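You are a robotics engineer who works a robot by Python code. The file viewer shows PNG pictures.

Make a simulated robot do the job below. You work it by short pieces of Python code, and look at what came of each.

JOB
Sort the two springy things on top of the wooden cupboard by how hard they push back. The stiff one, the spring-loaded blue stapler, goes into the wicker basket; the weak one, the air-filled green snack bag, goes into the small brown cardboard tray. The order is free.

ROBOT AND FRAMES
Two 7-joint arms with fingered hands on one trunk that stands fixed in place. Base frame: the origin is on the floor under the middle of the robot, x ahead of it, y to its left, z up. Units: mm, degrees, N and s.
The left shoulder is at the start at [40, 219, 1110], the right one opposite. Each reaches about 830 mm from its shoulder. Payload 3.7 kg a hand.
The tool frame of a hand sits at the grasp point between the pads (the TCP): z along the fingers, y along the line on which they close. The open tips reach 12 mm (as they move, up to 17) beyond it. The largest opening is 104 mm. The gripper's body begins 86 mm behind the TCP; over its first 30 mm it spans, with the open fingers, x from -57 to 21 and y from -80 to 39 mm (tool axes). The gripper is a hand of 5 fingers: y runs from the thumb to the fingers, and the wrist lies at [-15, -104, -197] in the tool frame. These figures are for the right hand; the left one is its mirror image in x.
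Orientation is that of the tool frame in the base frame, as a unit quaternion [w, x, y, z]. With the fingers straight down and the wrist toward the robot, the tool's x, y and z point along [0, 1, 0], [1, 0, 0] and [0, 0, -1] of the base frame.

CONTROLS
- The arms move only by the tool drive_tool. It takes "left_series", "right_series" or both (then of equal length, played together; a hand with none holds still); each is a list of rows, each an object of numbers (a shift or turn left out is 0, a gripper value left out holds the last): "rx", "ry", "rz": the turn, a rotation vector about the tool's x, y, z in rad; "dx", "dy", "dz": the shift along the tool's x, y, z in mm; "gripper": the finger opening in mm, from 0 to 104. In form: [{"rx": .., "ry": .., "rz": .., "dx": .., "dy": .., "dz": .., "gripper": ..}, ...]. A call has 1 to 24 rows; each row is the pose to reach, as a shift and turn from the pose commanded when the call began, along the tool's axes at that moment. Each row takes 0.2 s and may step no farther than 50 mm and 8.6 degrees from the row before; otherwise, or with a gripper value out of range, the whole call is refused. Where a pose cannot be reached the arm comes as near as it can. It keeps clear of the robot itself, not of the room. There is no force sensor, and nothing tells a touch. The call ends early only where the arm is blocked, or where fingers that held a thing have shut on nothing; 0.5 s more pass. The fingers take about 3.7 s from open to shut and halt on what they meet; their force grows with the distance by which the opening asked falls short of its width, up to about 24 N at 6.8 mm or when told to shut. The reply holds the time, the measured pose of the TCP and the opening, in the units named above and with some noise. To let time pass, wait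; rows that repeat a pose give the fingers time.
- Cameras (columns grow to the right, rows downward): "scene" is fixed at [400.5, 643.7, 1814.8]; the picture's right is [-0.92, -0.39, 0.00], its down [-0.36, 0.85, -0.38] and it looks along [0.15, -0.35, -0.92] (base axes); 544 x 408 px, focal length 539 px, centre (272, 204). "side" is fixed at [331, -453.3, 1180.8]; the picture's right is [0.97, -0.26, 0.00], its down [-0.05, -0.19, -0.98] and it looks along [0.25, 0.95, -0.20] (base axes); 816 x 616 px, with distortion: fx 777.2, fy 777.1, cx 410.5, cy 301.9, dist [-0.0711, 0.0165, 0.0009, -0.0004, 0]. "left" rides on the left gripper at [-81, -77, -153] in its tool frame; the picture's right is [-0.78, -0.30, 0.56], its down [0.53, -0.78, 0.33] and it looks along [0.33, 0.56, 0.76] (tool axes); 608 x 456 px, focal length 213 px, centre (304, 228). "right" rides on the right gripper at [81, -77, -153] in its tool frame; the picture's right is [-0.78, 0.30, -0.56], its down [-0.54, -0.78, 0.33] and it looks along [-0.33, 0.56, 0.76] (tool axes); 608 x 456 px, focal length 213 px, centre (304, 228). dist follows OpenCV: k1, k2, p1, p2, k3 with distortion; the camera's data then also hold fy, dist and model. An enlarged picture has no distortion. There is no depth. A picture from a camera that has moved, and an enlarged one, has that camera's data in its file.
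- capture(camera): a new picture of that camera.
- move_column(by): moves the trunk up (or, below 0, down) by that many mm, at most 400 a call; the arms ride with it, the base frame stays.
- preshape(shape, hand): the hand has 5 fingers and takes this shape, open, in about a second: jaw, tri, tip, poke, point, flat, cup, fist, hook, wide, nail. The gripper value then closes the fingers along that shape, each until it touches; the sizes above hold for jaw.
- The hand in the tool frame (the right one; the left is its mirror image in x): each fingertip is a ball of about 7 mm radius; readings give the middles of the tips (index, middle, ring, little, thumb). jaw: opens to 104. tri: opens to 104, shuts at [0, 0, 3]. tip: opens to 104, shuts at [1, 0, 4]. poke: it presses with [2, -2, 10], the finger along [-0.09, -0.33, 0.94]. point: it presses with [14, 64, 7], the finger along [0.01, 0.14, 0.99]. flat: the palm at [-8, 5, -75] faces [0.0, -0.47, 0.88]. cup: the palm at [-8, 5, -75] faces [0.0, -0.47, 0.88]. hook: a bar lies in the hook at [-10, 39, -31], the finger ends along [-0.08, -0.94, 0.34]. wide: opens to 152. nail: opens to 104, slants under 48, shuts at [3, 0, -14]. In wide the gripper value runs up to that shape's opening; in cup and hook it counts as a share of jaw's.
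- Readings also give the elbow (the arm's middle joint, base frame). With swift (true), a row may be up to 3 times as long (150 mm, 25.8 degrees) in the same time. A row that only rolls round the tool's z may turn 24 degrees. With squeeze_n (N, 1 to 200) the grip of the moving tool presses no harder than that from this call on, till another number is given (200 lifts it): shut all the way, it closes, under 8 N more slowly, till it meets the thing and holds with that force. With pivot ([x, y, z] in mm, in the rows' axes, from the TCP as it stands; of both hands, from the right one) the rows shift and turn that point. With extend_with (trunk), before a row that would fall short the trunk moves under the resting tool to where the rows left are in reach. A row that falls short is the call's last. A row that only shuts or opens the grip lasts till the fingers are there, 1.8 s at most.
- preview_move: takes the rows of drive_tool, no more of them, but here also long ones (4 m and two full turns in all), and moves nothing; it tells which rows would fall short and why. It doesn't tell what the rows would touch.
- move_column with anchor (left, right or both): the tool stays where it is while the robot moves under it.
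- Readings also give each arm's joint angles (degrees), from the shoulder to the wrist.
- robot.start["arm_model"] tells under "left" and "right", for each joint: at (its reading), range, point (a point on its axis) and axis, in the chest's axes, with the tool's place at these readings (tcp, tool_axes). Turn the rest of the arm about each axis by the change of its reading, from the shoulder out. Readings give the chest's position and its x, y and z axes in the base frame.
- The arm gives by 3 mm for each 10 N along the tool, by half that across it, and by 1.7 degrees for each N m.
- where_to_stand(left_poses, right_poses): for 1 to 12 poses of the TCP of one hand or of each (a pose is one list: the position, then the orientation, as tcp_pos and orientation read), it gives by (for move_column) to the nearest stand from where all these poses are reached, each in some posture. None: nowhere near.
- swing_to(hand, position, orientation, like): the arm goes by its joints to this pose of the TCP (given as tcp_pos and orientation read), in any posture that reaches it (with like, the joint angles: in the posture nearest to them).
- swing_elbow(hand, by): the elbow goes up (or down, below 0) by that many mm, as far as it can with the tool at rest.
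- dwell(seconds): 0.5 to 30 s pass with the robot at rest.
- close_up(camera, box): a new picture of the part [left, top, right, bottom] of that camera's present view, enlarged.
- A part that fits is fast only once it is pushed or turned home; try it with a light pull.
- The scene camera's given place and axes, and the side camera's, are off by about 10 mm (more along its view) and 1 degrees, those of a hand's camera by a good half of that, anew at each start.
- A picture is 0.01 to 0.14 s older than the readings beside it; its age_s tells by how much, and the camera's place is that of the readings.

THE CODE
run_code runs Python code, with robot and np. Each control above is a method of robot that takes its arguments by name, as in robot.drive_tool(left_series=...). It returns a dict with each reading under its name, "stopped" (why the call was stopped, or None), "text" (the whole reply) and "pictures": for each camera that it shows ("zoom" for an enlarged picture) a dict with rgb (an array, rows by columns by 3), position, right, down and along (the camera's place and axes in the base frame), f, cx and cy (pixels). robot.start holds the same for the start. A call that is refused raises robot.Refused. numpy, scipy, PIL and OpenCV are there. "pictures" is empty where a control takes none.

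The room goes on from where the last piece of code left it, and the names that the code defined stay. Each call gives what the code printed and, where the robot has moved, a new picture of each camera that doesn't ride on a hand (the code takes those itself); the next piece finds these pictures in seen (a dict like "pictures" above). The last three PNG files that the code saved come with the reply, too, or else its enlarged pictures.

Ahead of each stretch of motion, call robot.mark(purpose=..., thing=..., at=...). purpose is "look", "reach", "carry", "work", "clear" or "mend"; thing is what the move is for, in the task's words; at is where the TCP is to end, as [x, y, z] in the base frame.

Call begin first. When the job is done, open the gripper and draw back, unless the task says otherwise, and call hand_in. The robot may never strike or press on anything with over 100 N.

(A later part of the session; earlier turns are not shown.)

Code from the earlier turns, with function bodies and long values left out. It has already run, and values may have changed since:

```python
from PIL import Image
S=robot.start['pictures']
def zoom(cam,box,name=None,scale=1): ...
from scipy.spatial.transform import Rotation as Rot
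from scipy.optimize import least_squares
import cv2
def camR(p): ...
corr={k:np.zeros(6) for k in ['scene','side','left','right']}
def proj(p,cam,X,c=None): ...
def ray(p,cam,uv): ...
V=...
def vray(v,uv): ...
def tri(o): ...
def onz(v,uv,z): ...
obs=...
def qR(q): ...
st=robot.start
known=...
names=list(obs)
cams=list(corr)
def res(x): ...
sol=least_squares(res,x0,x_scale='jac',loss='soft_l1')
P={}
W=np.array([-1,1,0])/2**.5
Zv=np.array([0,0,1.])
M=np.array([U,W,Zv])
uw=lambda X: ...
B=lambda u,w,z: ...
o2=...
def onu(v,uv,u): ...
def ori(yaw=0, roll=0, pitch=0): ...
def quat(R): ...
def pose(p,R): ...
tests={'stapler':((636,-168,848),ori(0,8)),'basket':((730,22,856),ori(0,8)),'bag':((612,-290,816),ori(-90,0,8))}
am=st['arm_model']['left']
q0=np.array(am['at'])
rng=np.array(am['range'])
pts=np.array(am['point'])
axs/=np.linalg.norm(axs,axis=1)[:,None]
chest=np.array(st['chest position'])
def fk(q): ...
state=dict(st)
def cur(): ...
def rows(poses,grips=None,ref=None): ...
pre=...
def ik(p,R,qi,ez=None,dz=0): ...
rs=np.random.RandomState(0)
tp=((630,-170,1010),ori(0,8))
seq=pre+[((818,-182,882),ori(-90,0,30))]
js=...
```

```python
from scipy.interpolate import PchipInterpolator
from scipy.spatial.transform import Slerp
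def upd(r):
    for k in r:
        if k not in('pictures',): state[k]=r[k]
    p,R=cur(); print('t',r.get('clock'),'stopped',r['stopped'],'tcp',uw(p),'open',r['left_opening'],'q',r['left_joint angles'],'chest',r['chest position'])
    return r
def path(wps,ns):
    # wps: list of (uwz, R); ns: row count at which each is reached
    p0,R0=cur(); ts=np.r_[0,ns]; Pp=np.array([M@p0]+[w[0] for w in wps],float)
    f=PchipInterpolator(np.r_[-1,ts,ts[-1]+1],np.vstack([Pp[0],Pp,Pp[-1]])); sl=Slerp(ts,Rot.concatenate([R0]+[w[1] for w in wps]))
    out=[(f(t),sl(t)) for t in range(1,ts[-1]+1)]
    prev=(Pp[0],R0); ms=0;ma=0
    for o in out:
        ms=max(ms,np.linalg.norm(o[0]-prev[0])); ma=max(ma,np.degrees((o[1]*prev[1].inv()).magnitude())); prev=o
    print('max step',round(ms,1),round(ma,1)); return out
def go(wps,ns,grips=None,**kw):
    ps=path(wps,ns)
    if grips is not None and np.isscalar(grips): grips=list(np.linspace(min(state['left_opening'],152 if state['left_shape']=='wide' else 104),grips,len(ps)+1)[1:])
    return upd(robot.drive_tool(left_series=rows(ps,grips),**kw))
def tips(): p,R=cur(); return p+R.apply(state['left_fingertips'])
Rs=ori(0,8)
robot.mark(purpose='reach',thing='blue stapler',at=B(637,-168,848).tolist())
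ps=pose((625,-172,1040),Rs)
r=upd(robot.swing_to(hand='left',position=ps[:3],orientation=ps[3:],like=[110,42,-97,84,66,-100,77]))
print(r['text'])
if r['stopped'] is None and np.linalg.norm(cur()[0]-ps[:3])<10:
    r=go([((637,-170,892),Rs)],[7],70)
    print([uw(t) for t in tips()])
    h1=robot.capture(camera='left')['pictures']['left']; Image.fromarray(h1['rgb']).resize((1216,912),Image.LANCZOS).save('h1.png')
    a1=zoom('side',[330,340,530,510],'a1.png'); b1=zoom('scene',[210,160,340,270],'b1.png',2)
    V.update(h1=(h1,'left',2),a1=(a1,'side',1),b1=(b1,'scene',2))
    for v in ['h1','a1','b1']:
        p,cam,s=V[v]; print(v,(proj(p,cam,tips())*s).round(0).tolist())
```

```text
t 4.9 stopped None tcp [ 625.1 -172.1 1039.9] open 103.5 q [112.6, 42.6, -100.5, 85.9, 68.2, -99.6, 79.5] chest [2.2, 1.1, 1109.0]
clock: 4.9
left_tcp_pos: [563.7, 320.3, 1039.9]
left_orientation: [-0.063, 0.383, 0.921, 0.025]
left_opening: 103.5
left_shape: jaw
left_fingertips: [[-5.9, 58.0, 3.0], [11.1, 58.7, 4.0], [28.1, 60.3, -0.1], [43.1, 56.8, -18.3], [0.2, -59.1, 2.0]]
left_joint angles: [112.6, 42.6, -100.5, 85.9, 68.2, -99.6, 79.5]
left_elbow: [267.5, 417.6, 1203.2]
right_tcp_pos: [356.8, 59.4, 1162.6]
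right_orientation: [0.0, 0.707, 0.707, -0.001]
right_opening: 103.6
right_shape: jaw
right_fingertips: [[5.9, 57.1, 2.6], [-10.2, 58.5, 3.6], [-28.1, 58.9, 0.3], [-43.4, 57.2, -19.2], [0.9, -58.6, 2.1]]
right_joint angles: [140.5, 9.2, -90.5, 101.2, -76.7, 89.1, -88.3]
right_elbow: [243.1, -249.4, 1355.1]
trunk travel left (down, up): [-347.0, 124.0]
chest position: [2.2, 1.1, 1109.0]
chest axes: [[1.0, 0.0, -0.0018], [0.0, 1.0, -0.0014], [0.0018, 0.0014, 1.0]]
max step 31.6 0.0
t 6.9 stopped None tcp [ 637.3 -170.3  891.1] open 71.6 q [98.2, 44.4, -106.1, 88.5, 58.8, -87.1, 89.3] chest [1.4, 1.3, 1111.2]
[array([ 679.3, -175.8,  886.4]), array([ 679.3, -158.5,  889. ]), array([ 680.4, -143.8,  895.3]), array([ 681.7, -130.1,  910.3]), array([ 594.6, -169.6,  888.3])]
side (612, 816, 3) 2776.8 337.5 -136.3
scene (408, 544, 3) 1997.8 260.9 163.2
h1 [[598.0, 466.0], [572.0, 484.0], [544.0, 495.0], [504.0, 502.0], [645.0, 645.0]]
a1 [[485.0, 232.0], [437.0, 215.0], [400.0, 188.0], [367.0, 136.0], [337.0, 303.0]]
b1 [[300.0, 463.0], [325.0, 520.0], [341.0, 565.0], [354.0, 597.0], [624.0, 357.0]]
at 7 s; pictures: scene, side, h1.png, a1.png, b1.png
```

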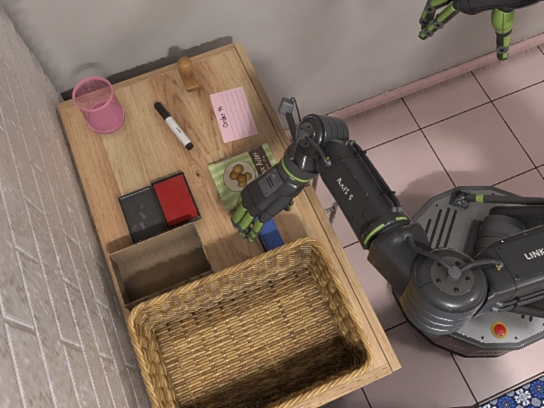

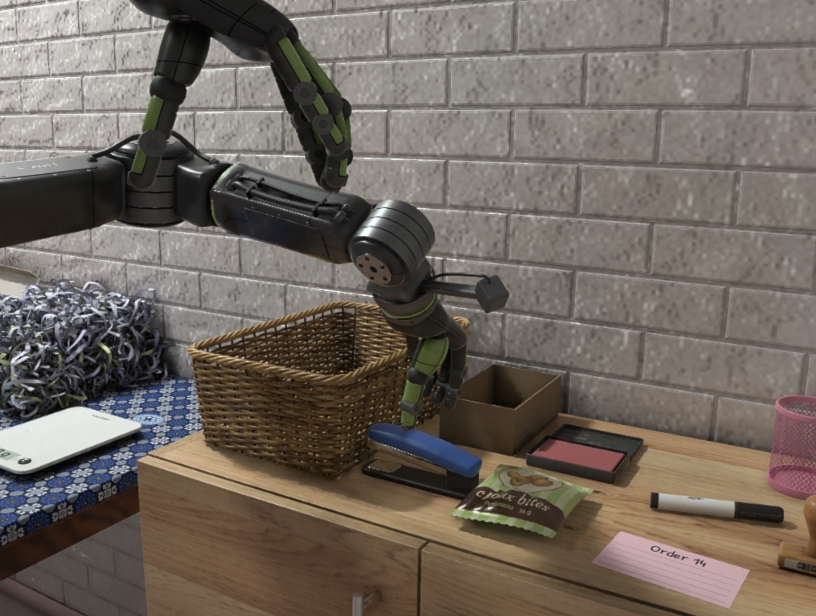

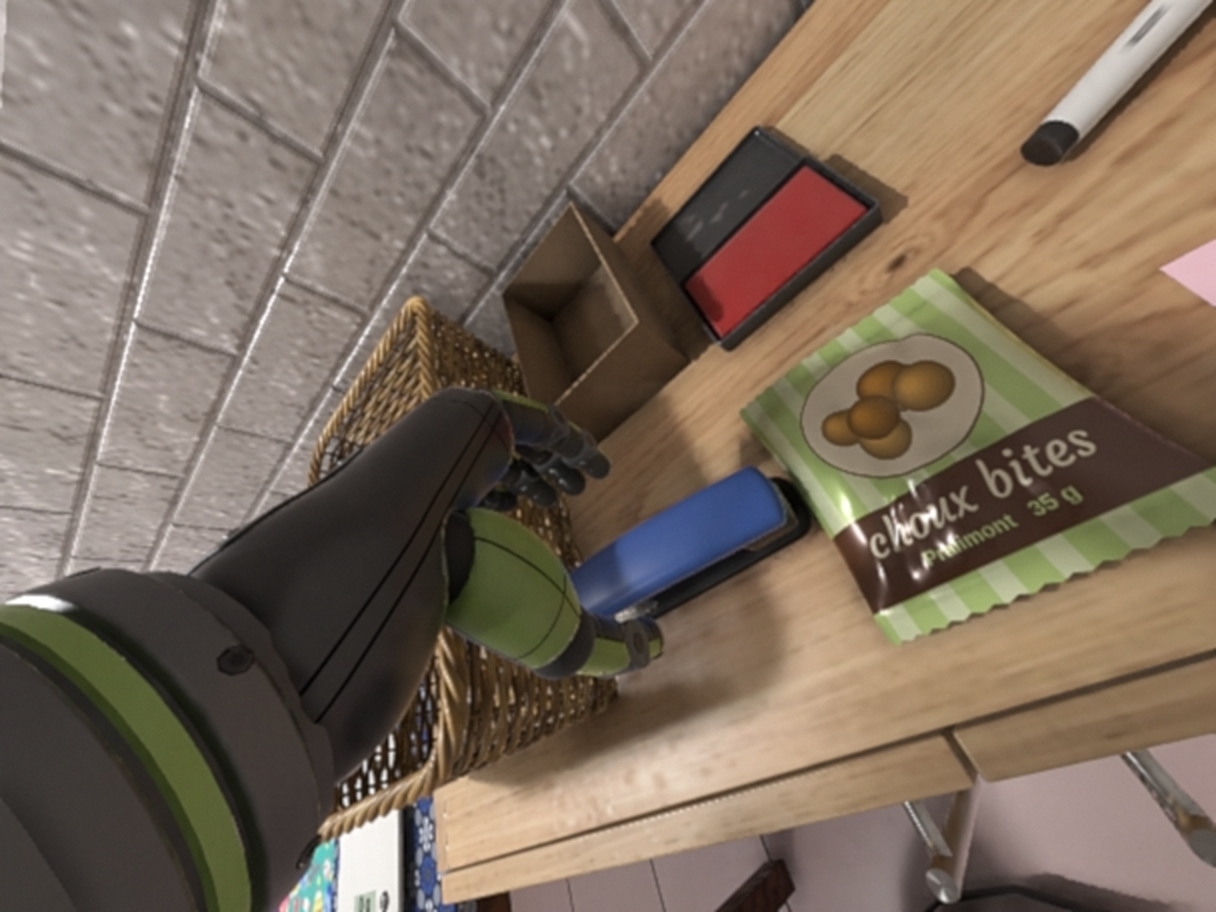

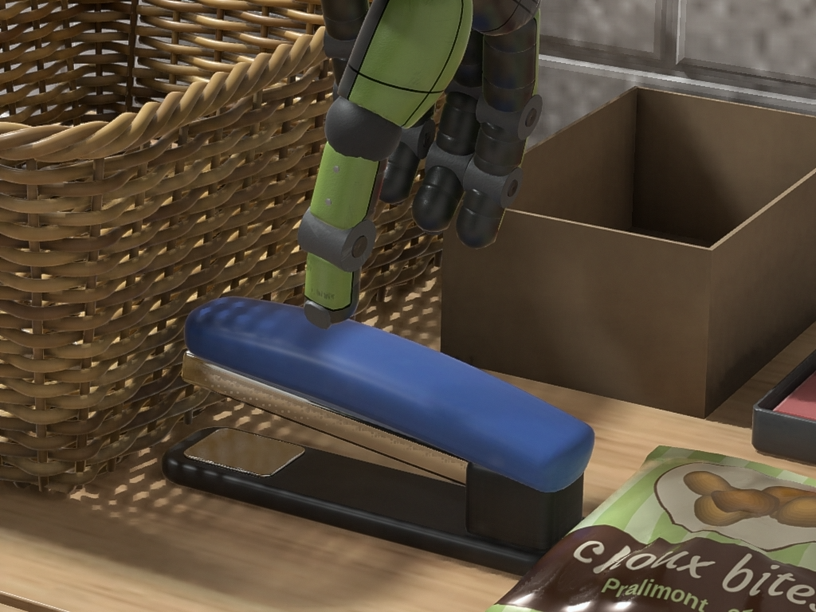

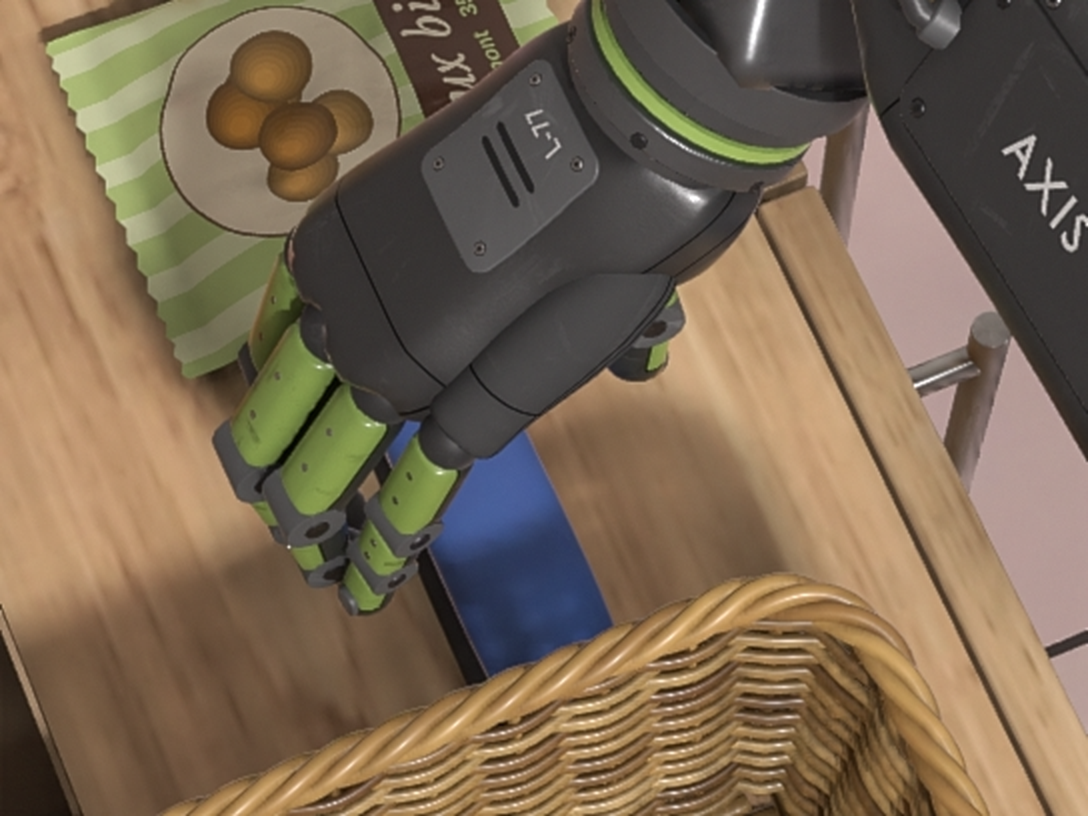

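```python
t=tips()
known+=[('a1',(479,225),t[0]),('a1',(433,210),t[1]),('a1',(397,184),t[2]),('a1',(331,300),t[4]),('b1',(365,592),t[3]),('b1',(637,354),t[4]),('h1',(598,466),t[0]),('h1',(573,484),t[1])]
for n,uv in dict(bFL=(740,411),bFR=(937,267),bNL=(895,644),cA=(1160,268),tNR=(638,322),tFR=(572,203),tFL=(502,292),tbNR=(690,360),knot=(897,264)).items(): obs[n]['h1']=uv
def refit():
    global sol
    sol=least_squares(res,sol.x,x_scale='jac',loss='soft_l1')
    for i,k in enumerate(cams): corr[k]=sol.x[6*i:6*i+6]; print(k,corr[k][:3].round(1),np.degrees(corr[k][3:]).round(2))
    for n in names:
        X,r=tri(obs[n]); P[n]=X; print(n,uw(X),np.array(r))
    print(sol.x[-1],res(sol.x)[-16:].round(1))
    for n,o in o2.items():
        X,r=tri(o); P[n]=X; print(n,uw(X),np.array(r))
refit()
```

```text
scene [-10.5  -1.1  -6.7] [ 0.39  0.73 -0.95]
side [ 3.4 -3.8 -5.4] [ 0.27 -0.23  0.97]
left [ 0.1 -4.5 -6.2] [-0.18  0.6   0.11]
right [  0.3   2.4 -10.4] [0.15 0.72 0.24]
cA [ 646.3 -391.4  799.1] [0.6 0.7 0.2 0.4 0.4]
cB [ 632.9 -518.2  799.7] [0.2 0.2 0.1 0.3]
cC [ 558.5 -510.6  798.6] [0.5 0.5 0.4 0.4]
cD [ 570.6 -383.8  798.9] [0.5 0.2 0.1 0.4]
bFL [ 697.6 -234.6  817.6] [0.1 0.1 1.4 0.6 0.9]
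bFR [ 697.6 -346.7  814. ] [0.3 0.2 0.9 1.5 0.4]
bNR [ 564.2 -346.9  817.5] [0.2 0.6 0.4 0.7]
bNL [ 564.9 -235.5  812. ] [0.2 0.8 0.6 0.7 0.4]
tNL [ 765.8 -118.6  861.5] [0.5 0.4 0.5 1.1]
tNR [ 766.6 -221.7  861.4] [0.1 0.3 0.3 0.2 0.5]
tFR [ 934.4 -221.   861.6] [0.6 1.6 1.2 1.3 1.2]
tFL [ 934.5 -119.5  860.9] [0.  0.1 0.7 0.8]
tbNR [ 767.7 -222.6  799.9] [0.7 0.4 0.6 0.9]
knot [ 723.6 -342.8  799.5] [0.7 0.6 0.5 2.1 1.1]
gap [ 529.4 -231.4  797.2] [0.2 1.1 0.7 1.7]
cupNL [512.8 167.1 795.8] [0.5 0.3 0.4]
cupNR [ 515.5 -630.   792.7] [1.  0.6 0.5]
799.1632774899036 [-0.   0.6 -0.3  0.  -0.6 -0.2  0.2 -0.7  0.4 -0.7 -0.4 -0.9  0.2 -0.
 -0.1 -0.2]
anvilNR [ 629.4 -127.7  807.5] [0.7 0.7]
anvilNL [630.  -93.8 806.4] [0.3 0.3]
postNL [ 628.7 -200.6  805.5] [0.1 0.1]
post top [ 627.9 -199.6  829. ] [0.7 0.7]
baseRearN [ 624.2 -231.1  803. ] [0.5 0.5]
blueRearN [ 626.9 -228.7  827.4] [0.7 0.9 0.3]
blueRearTop [ 640.7 -229.9  840.2] [0.8 0.9 1.2 0.4]
blueFrontTop [644.6 -94.8 854.7] [2.2 2.2]
bagtop [ 644.9 -284.   831.8] [0.9 0.9 0.6 0.4]
bkNR [586.9 -81.7 925.1] [4.8 1.5 4.  2.2]
bkNL [587.6 141.2 922.8] [0.4 0.4]
bkFR [909.4 -83.2 926.2] [0.1 0.1]
at 7 s; pictures: none, as the robot has not moved
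```

```python
robot.mark(purpose='reach',thing='blue stapler',at=B(640,-167,846.5).tolist())
ps=path([((640,-167,846.5),Rs)],[4]); ps+= [ps[-1]]*2
r=upd(robot.drive_tool(left_series=rows(ps,[66,62,58,54,0,0]),squeeze_n=20))
print([uw(t) for t in tips()])
def look(tag,sb=None,cb=None):
    h=robot.capture(camera='left')['pictures']['left']; Image.fromarray(h['rgb']).resize((1216,912),Image.LANCZOS).save(f'h{tag}.png'); V['h'+tag]=(h,'left',2)
    if sb: V['a'+tag]=(zoom('side',sb,f'a{tag}.png'),'side',1)
    if cb: V['b'+tag]=(zoom('scene',cb,f'b{tag}.png',2),'scene',2)
look('2',[330,360,530,510])
_=zoom('right',[90,85,220,185],'r2.png',2)
```

```text
max step 15.4 0.1
t 9.9 stopped None tcp [ 640.3 -166.5  847.6] open 29.0 q [93.1, 44.3, -106.7, 87.3, 55.3, -83.3, 91.9] chest [1.4, 1.4, 1111.1]
[array([ 661.3, -173. ,  843.6]), array([ 662.1, -154.8,  845.5]), array([ 662.2, -139.4,  851.9]), array([ 658.2, -126.1,  865. ]), array([ 617.1, -165.9,  844.7])]
side (612, 816, 3) 3143.7 328.2 -235.2
right (456, 608, 3) 970.6 983.4 652.1
at 10 s; pictures: scene, side, h2.png, a2.png, r2.png
```

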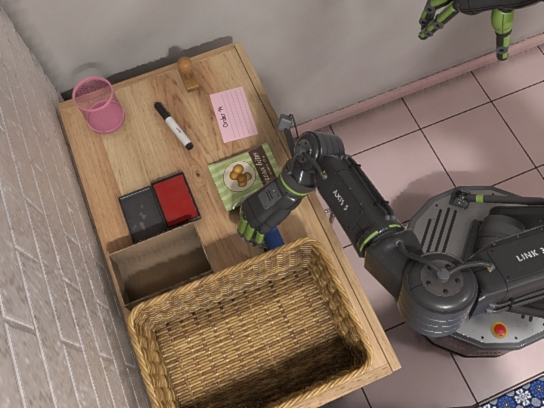

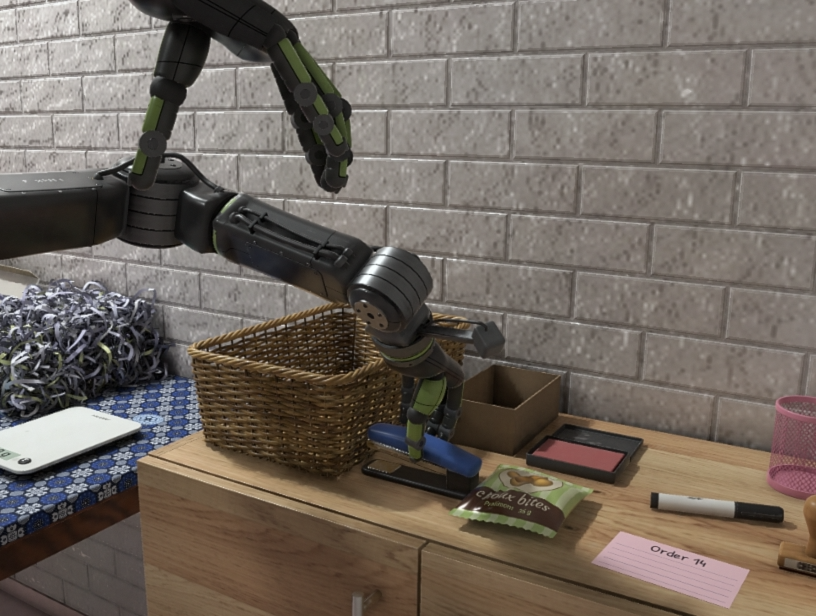

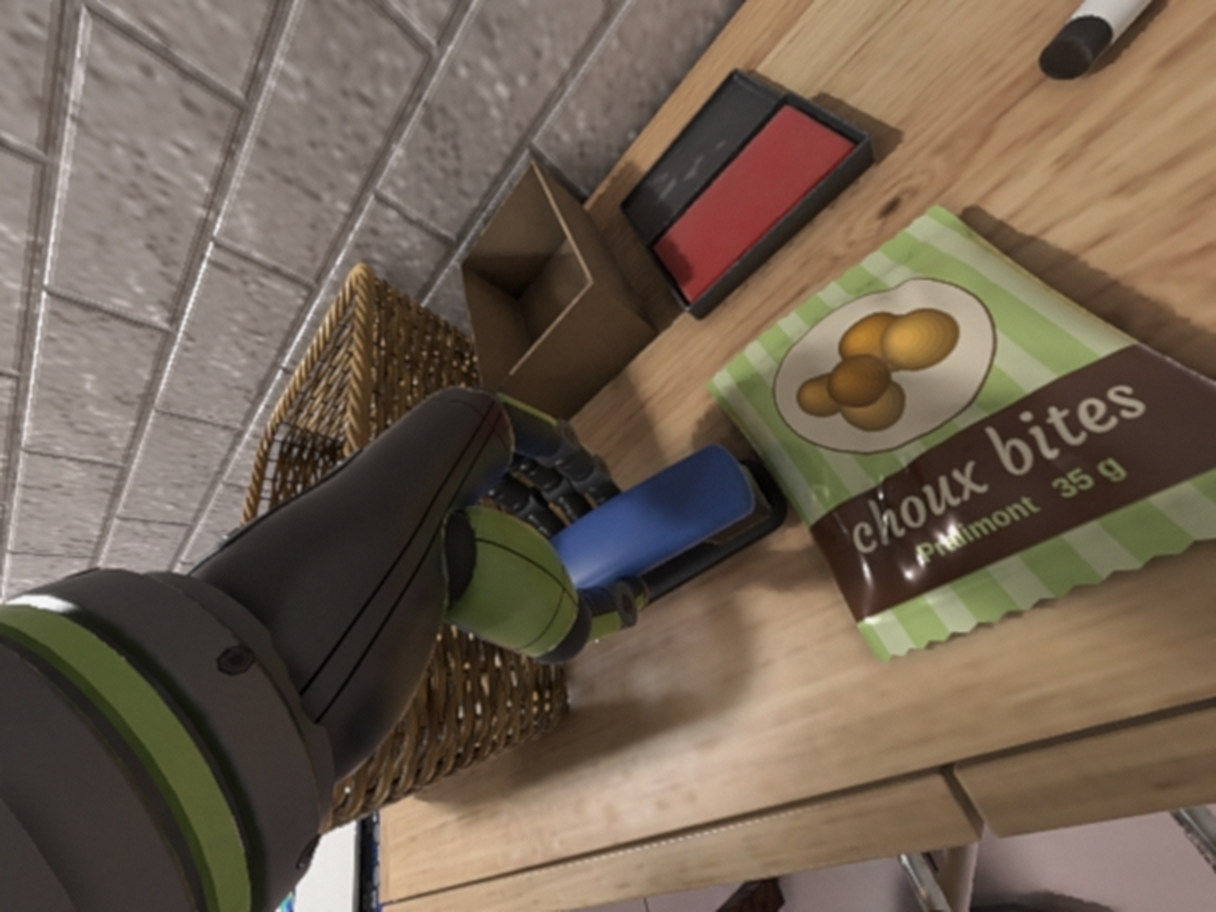

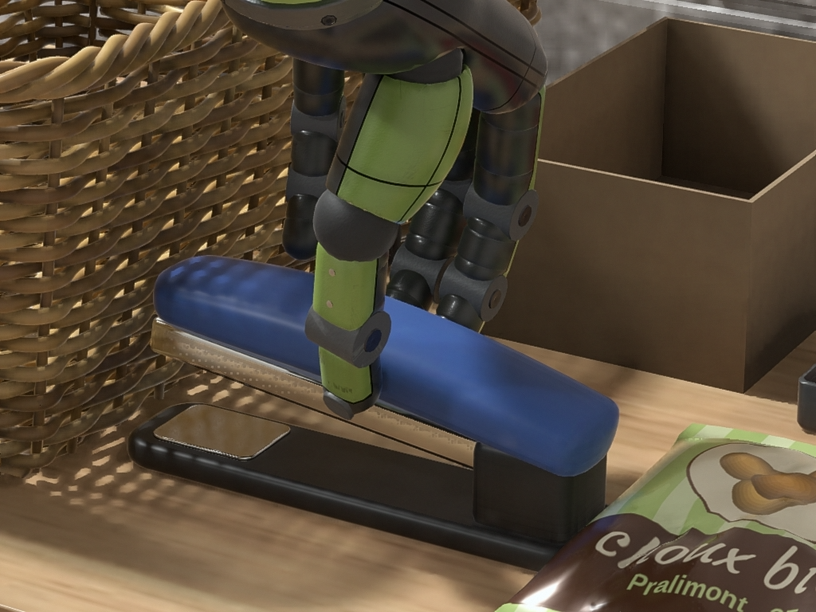

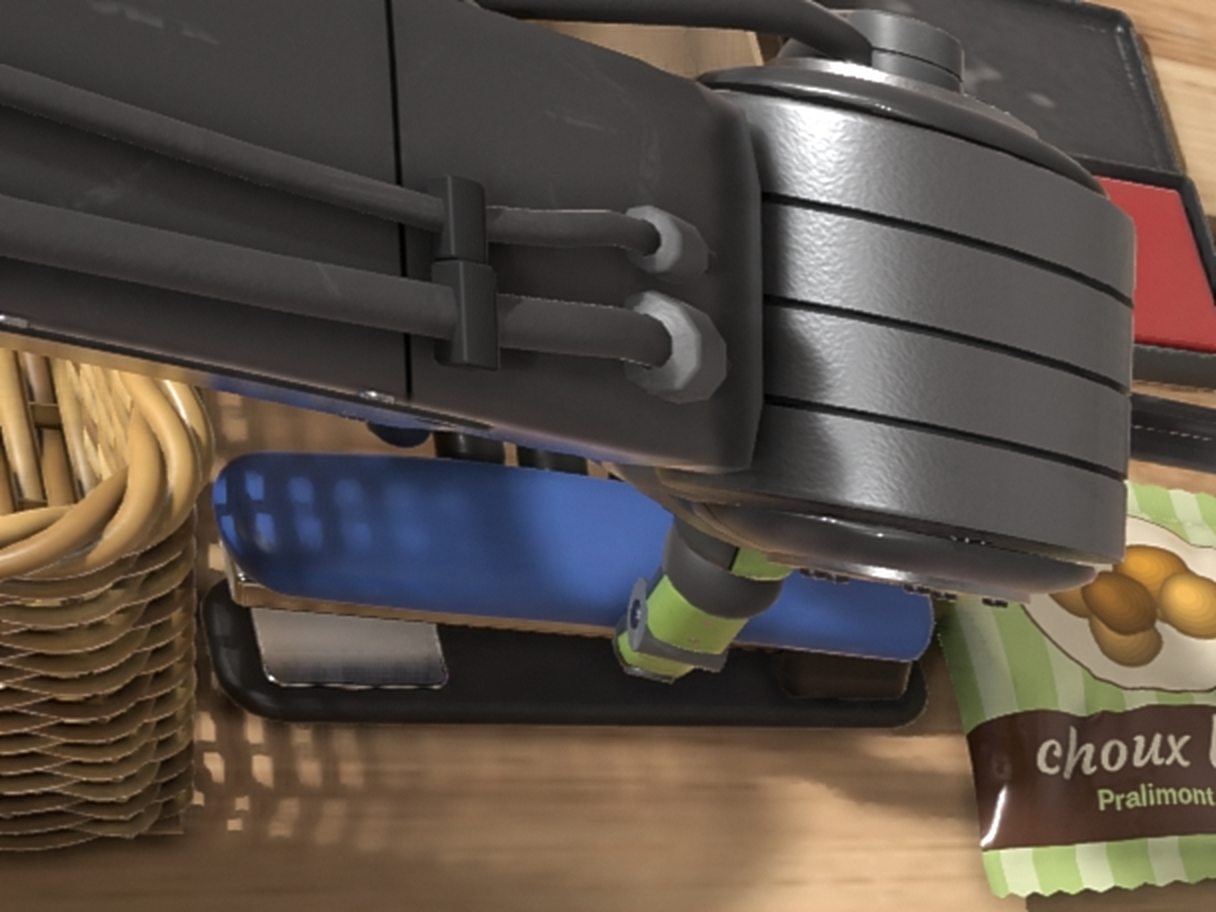

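```python
robot.mark(purpose='carry',thing='blue stapler',at=B(735,22,856).tolist())
r=go([((640,-168,862),Rs),((640,-173,877),Rs),((640,-186,900),Rs),((640,-192,935),Rs)],[2,3,4,6])
look('3',[330,280,570,510])
```

```text
max step 26.4 0.1
t 11.4 stopped None tcp [ 639.4 -191.8  934. ] open 28.4 q [101.7, 40.6, -103.8, 83.5, 62.1, -90.3, 85.6] chest [2.2, 2.3, 1108.8]
side (612, 816, 3) 2052.9 302.4 58.1
at 11 s; pictures: scene, side, h3.png, a3.png
```

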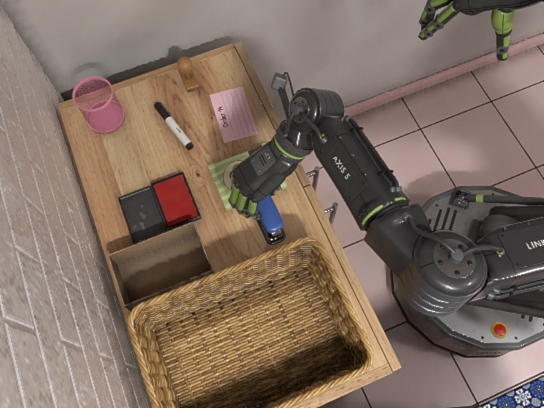

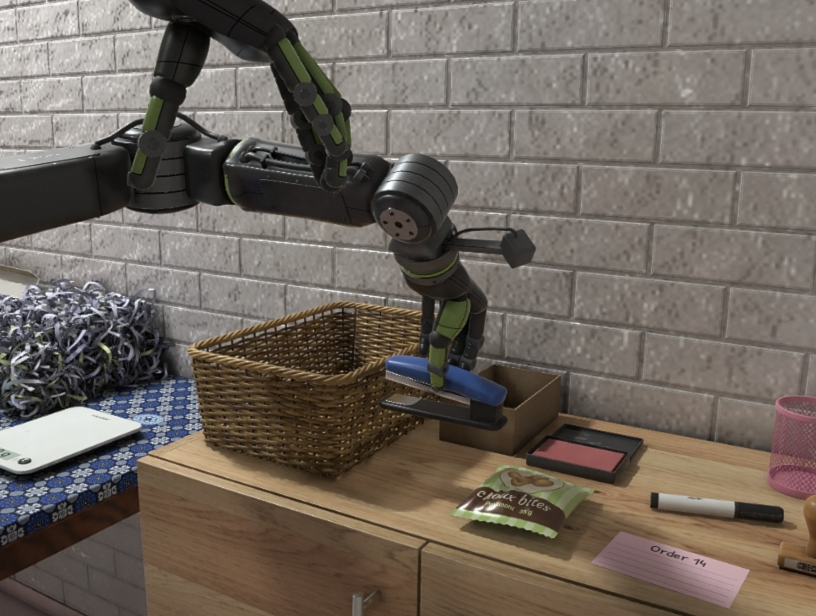

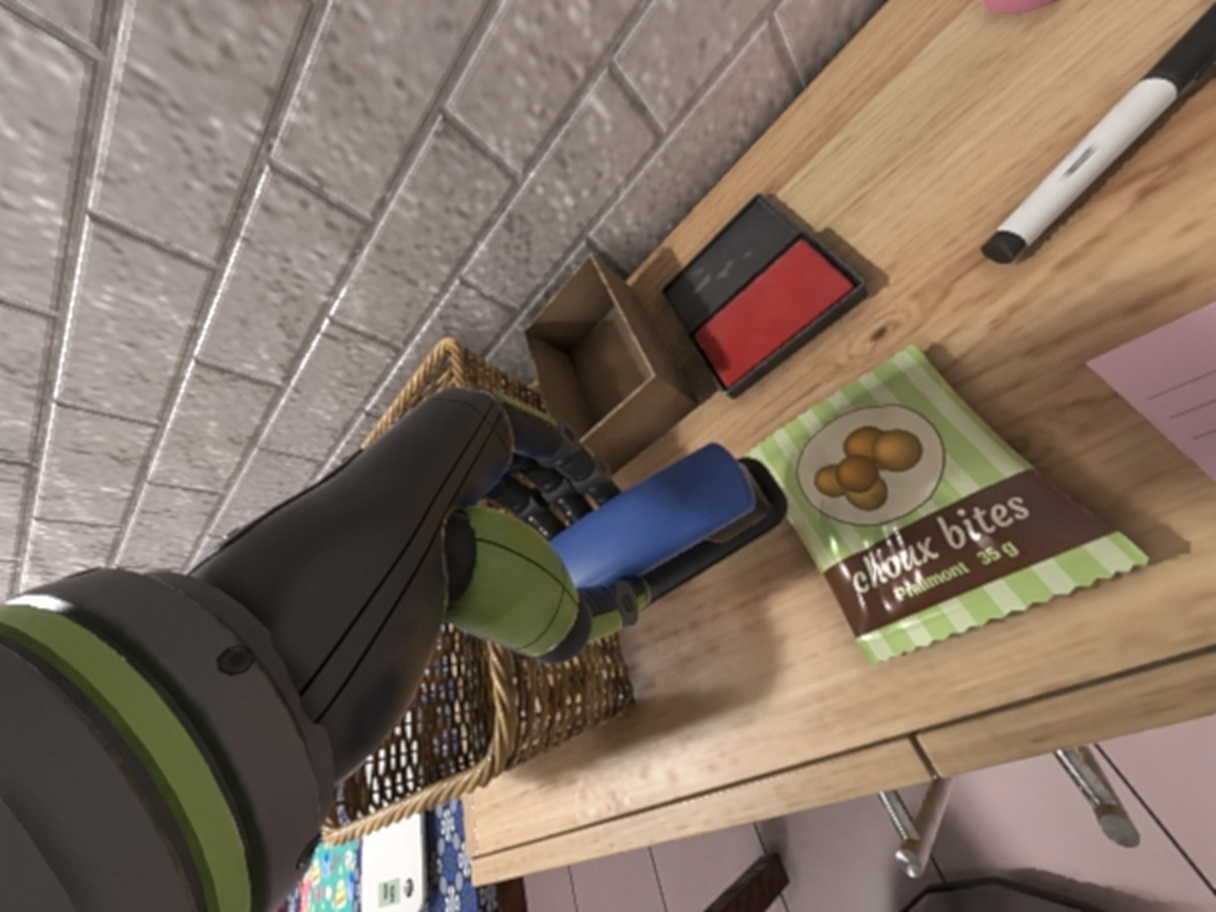

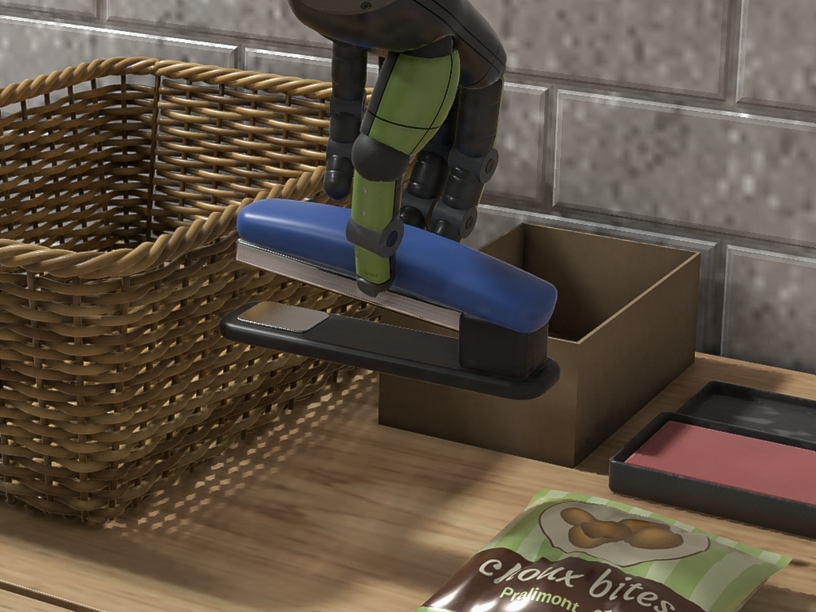

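```python
bs=zoom('scene',[120,230,380,408]); br=zoom('right',[0,0,130,160]); V.update(bs=(bs,'scene',1),br=(br,'right',1))
def ortho(v,z,u0,u1,w0,w1,k=2):
    p,cam,s=V[v]
    uu,ww=np.meshgrid(np.arange(u1,u0,-1/k),np.arange(w1,w0,-1/k),indexing='ij')
    X=np.stack([uu,ww,np.full_like(uu,z)],-1).reshape(-1,3)@M
    m=(proj(p,cam,X)-.5).reshape(*uu.shape,2).astype(np.float32)
    return cv2.remap(p['rgb'],m[...,0],m[...,1],cv2.INTER_CUBIC)
def hp(a): a=a.astype(np.float32).mean(2); a=cv2.GaussianBlur(a,(0,0),2)-cv2.GaussianBlur(a,(0,0),12); return (a-a.mean())/a.std()
for z in range(796,820,2):
    A,Bb,C=[hp(ortho(v,z,680,800,-40,40)) for v in('bs','br','fl')]; print(z,(A*Bb).mean().round(2),(A*C).mean().round(2),(C*Bb).mean().round(2))
Image.fromarray(np.hstack([ortho(v,806,560,940,-110,170) for v in('bs','br','fl')])).save('o.png')
```

```text
scene (408, 544, 3) 1127.0 318.0 -18.8
right (456, 608, 3) 606.6 866.4 649.8
796 -0.08 0.14 -0.41
798 -0.34 0.33 -0.35
800 -0.54 0.52 -0.22
802 -0.52 0.69 -0.02
804 -0.25 0.81 0.23
806 0.19 0.86 0.48
808 0.58 0.84 0.7
810 0.72 0.76 0.84
812 0.61 0.64 0.89
814 0.35 0.47 0.86
816 0.1 0.3 0.75
818 0.0 0.13 0.58
at 11 s; pictures: o.png
```

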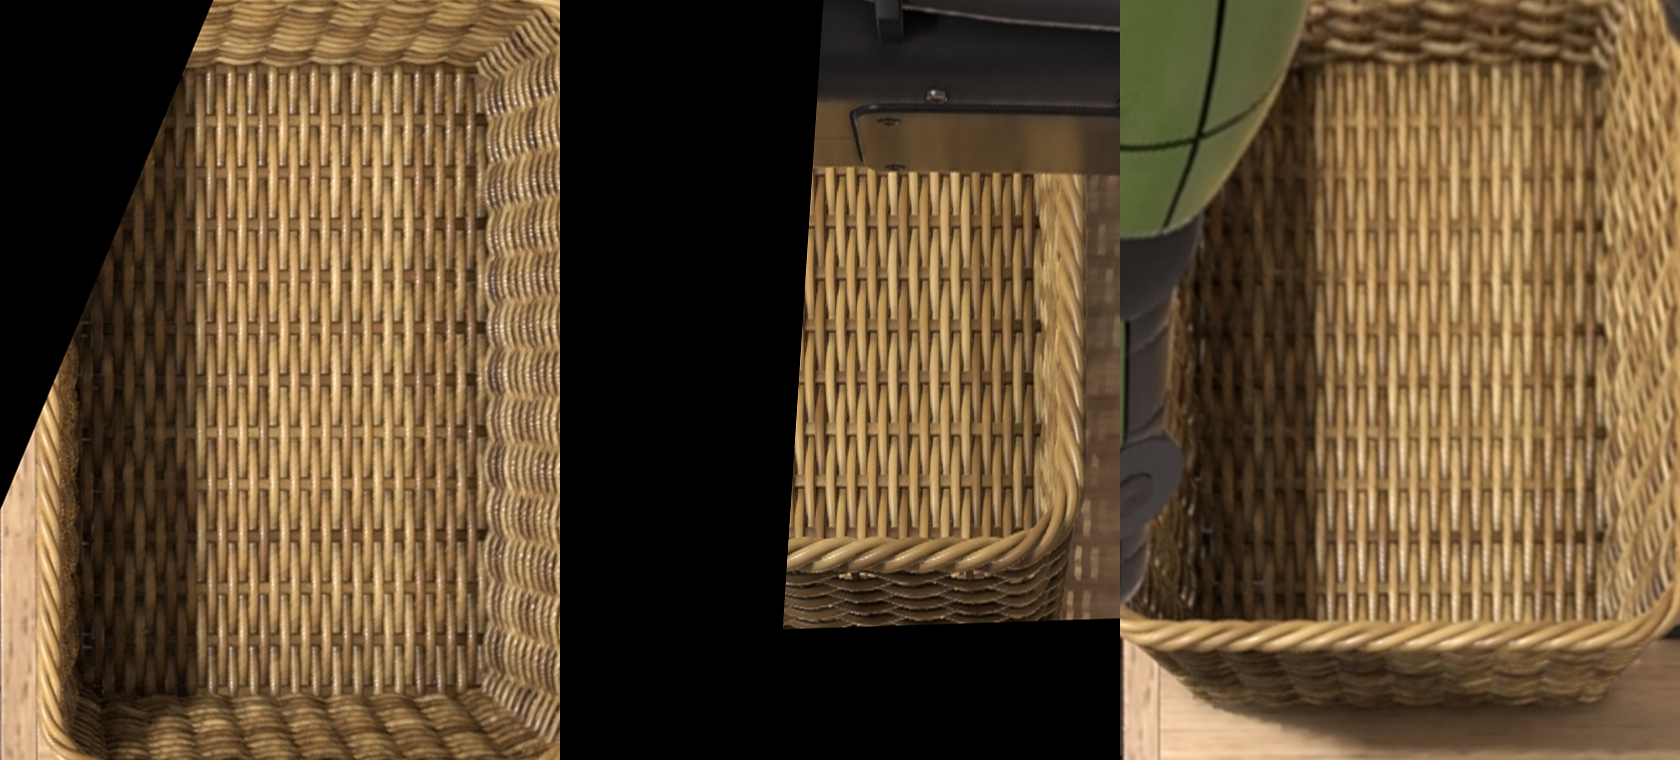

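```python
Rz=lambda a:Rot.from_rotvec(Zv*np.radians(a))
robot.mark(purpose='carry',thing='blue stapler',at=B(735,24,854).tolist())
r=go([((645,-188,992),Rs),((675,-110,1012),Rz(-12)*Rs),((720,-5,1000),Rz(-28)*Rs),((734,23,945),Rz(-35)*Rs),((735,24,870),Rz(-35)*Rs),((735,24,854),Rz(-35)*Rs)],[3,6,9,12,16,19])
look('4',None,[120,230,380,408])
```

```text
max step 44.4 5.3
t 15.4 stopped None tcp [736.4  23.2 855.1] open 27.0 q [94.8, 80.0, -105.6, 88.9, 67.1, -47.6, 27.4] chest [0.3, 3.0, 1108.8]
scene (408, 544, 3) 1127.0 318.0 -18.8
at 15 s; pictures: scene, side, h4.png, b4.png
```

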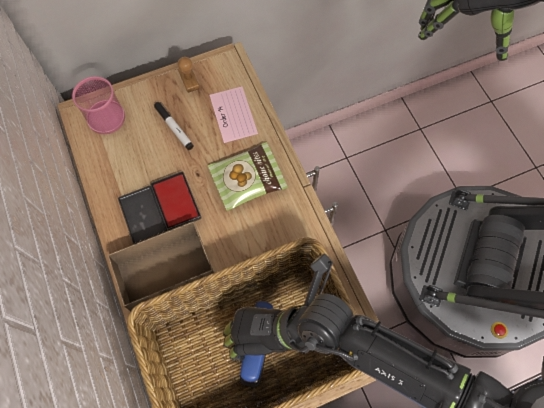

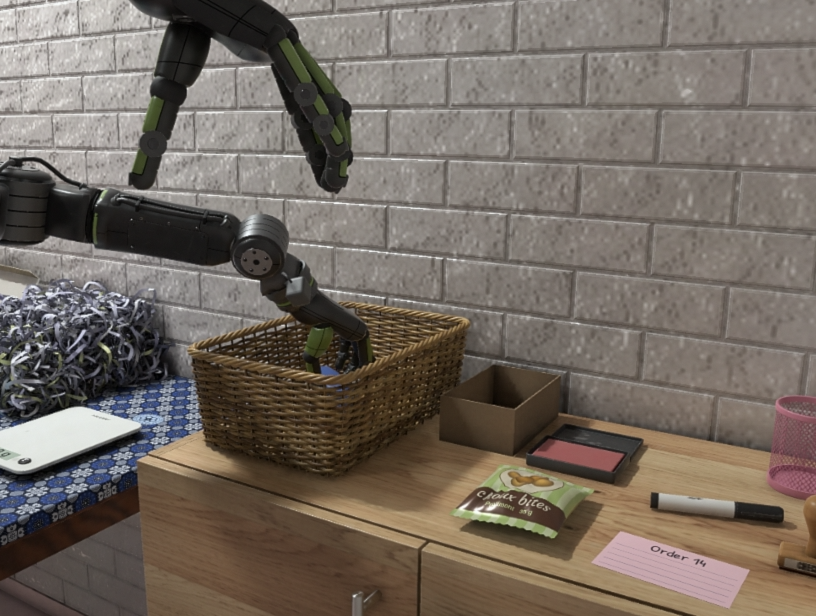

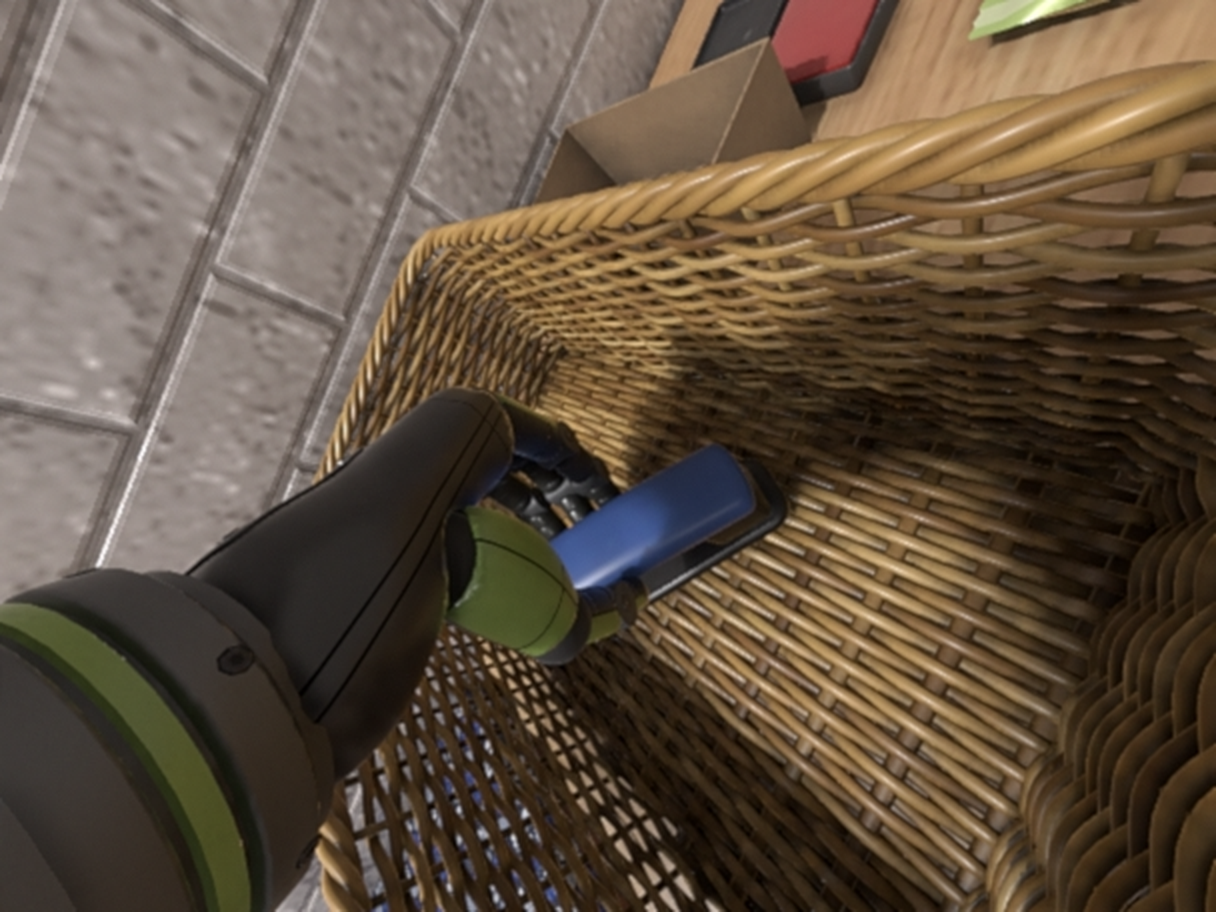

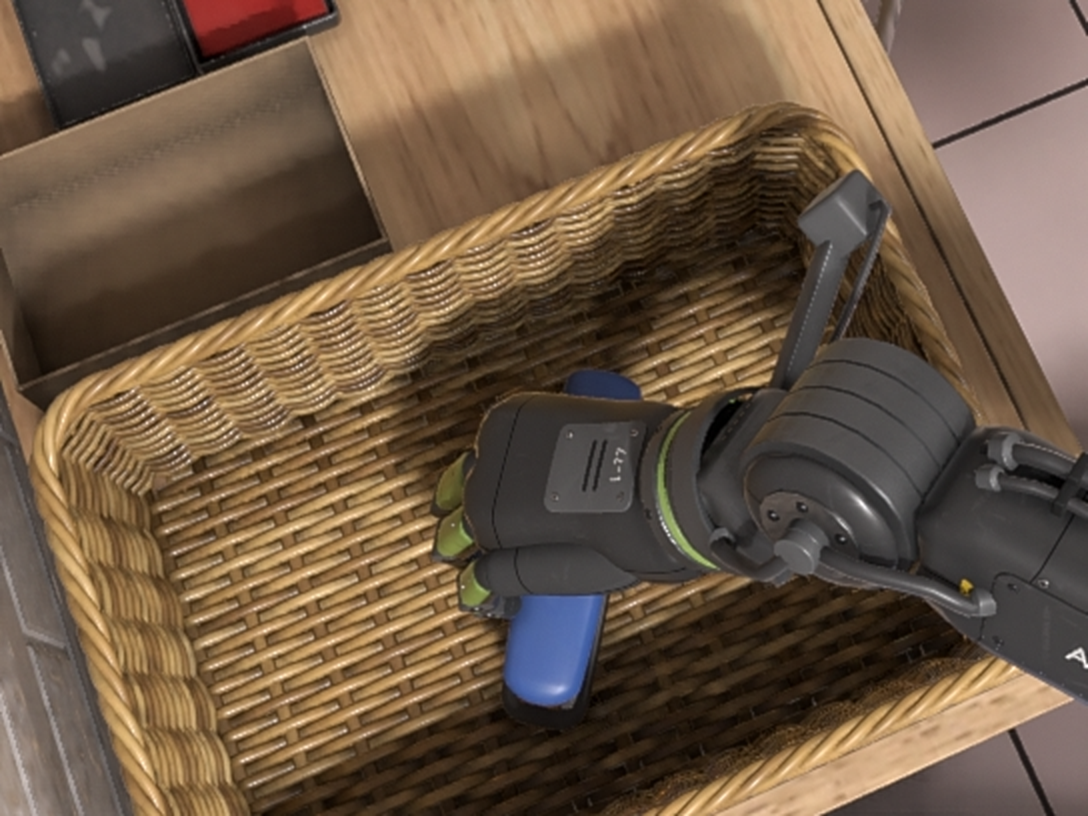

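```python
pre=[((735,24,960),Rz(-35)*Rs),((680,-130,990),ori(-65,0,5)),((616,-291,900),ori(-90,0,10)),((616,-291,815),ori(-90,0,10)),((650,-275,920),ori(-90,0,15))]
for ph in (20,23,26,30):
    r=robot.preview_move(left_series=rows(pre+[((823,-184,915),ori(-90,0,ph)),((823,-184,880),ori(-90,0,ph))])); print(ph,r['text'])
V['bt']=(zoom('scene',[100,125,310,320]),'scene',1)
Image.fromarray(np.hstack([ortho('bt',815.5,540,950,-380,-80),ortho('bt',861.3,540,950,-380,-80)])).save('o.png')
for uv in [(500,885),(700,803),(880,735)]: print('rim',uw(onz('s',uv,925)))
for uv in [(480,215),(700,168),(900,130)]: 
    q,d=vray('h4',uv); print(uw(q+d*(-91-q@W)/(d@W)))
for uv in [(120,368),(300,284),(500,210),(700,125)]: print('rim outer',uw(onz('b4',uv,927)))
```

```text
20 left hand would fall short: row 6, 7 (row 6: the arm is stretched; short by 11.0 mm and 0.0 degrees; no clear posture reaches the last pose from here; it does with the tool turned by [21.0, -21.0, 0.0] degrees about the base axes; with extend_with the robot looks for a place from which the rows are in reach)
left fingertips at the last pose, as now bent (base frame): [[722.0, 433.0, 874.0], [734.0, 444.0, 880.0], [744.0, 454.0, 888.0], [748.0, 465.0, 906.0], [694.0, 469.0, 877.0]]
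23 every row is in reach
left fingertips at the last pose, as now bent (base frame): [[723.0, 433.0, 873.0], [734.0, 444.0, 880.0], [743.0, 454.0, 889.0], [747.0, 464.0, 907.0], [695.0, 469.0, 877.0]]
26 every row is in reach
left fingertips at the last pose, as now bent (base frame): [[723.0, 434.0, 873.0], [734.0, 444.0, 881.0], [743.0, 454.0, 891.0], [746.0, 462.0, 909.0], [695.0, 469.0, 877.0]]
30 every row is in reach
left fingertips at the last pose, as now bent (base frame): [[723.0, 434.0, 873.0], [734.0, 444.0, 882.0], [742.0, 453.0, 892.0], [745.0, 461.0, 911.0], [695.0, 469.0, 877.0]]
scene (408, 544, 3) 1127.0 412.2 165.3
rim [850.9 -89.3 925. ]
rim [730.  -89.7 925. ]
rim [619.  -86.9 925. ]
[831. -91. 929.]
[697.8 -91.  928.1]
[652.3 -91.  926.8]
rim outer [881.7 -90.9 927. ]
rim outer [803.6 -95.2 927. ]
rim outer [717.4 -92.4 927. ]
rim outer [627.4 -94.  927. ]
at 15 s; pictures: scene, side, o.png
```

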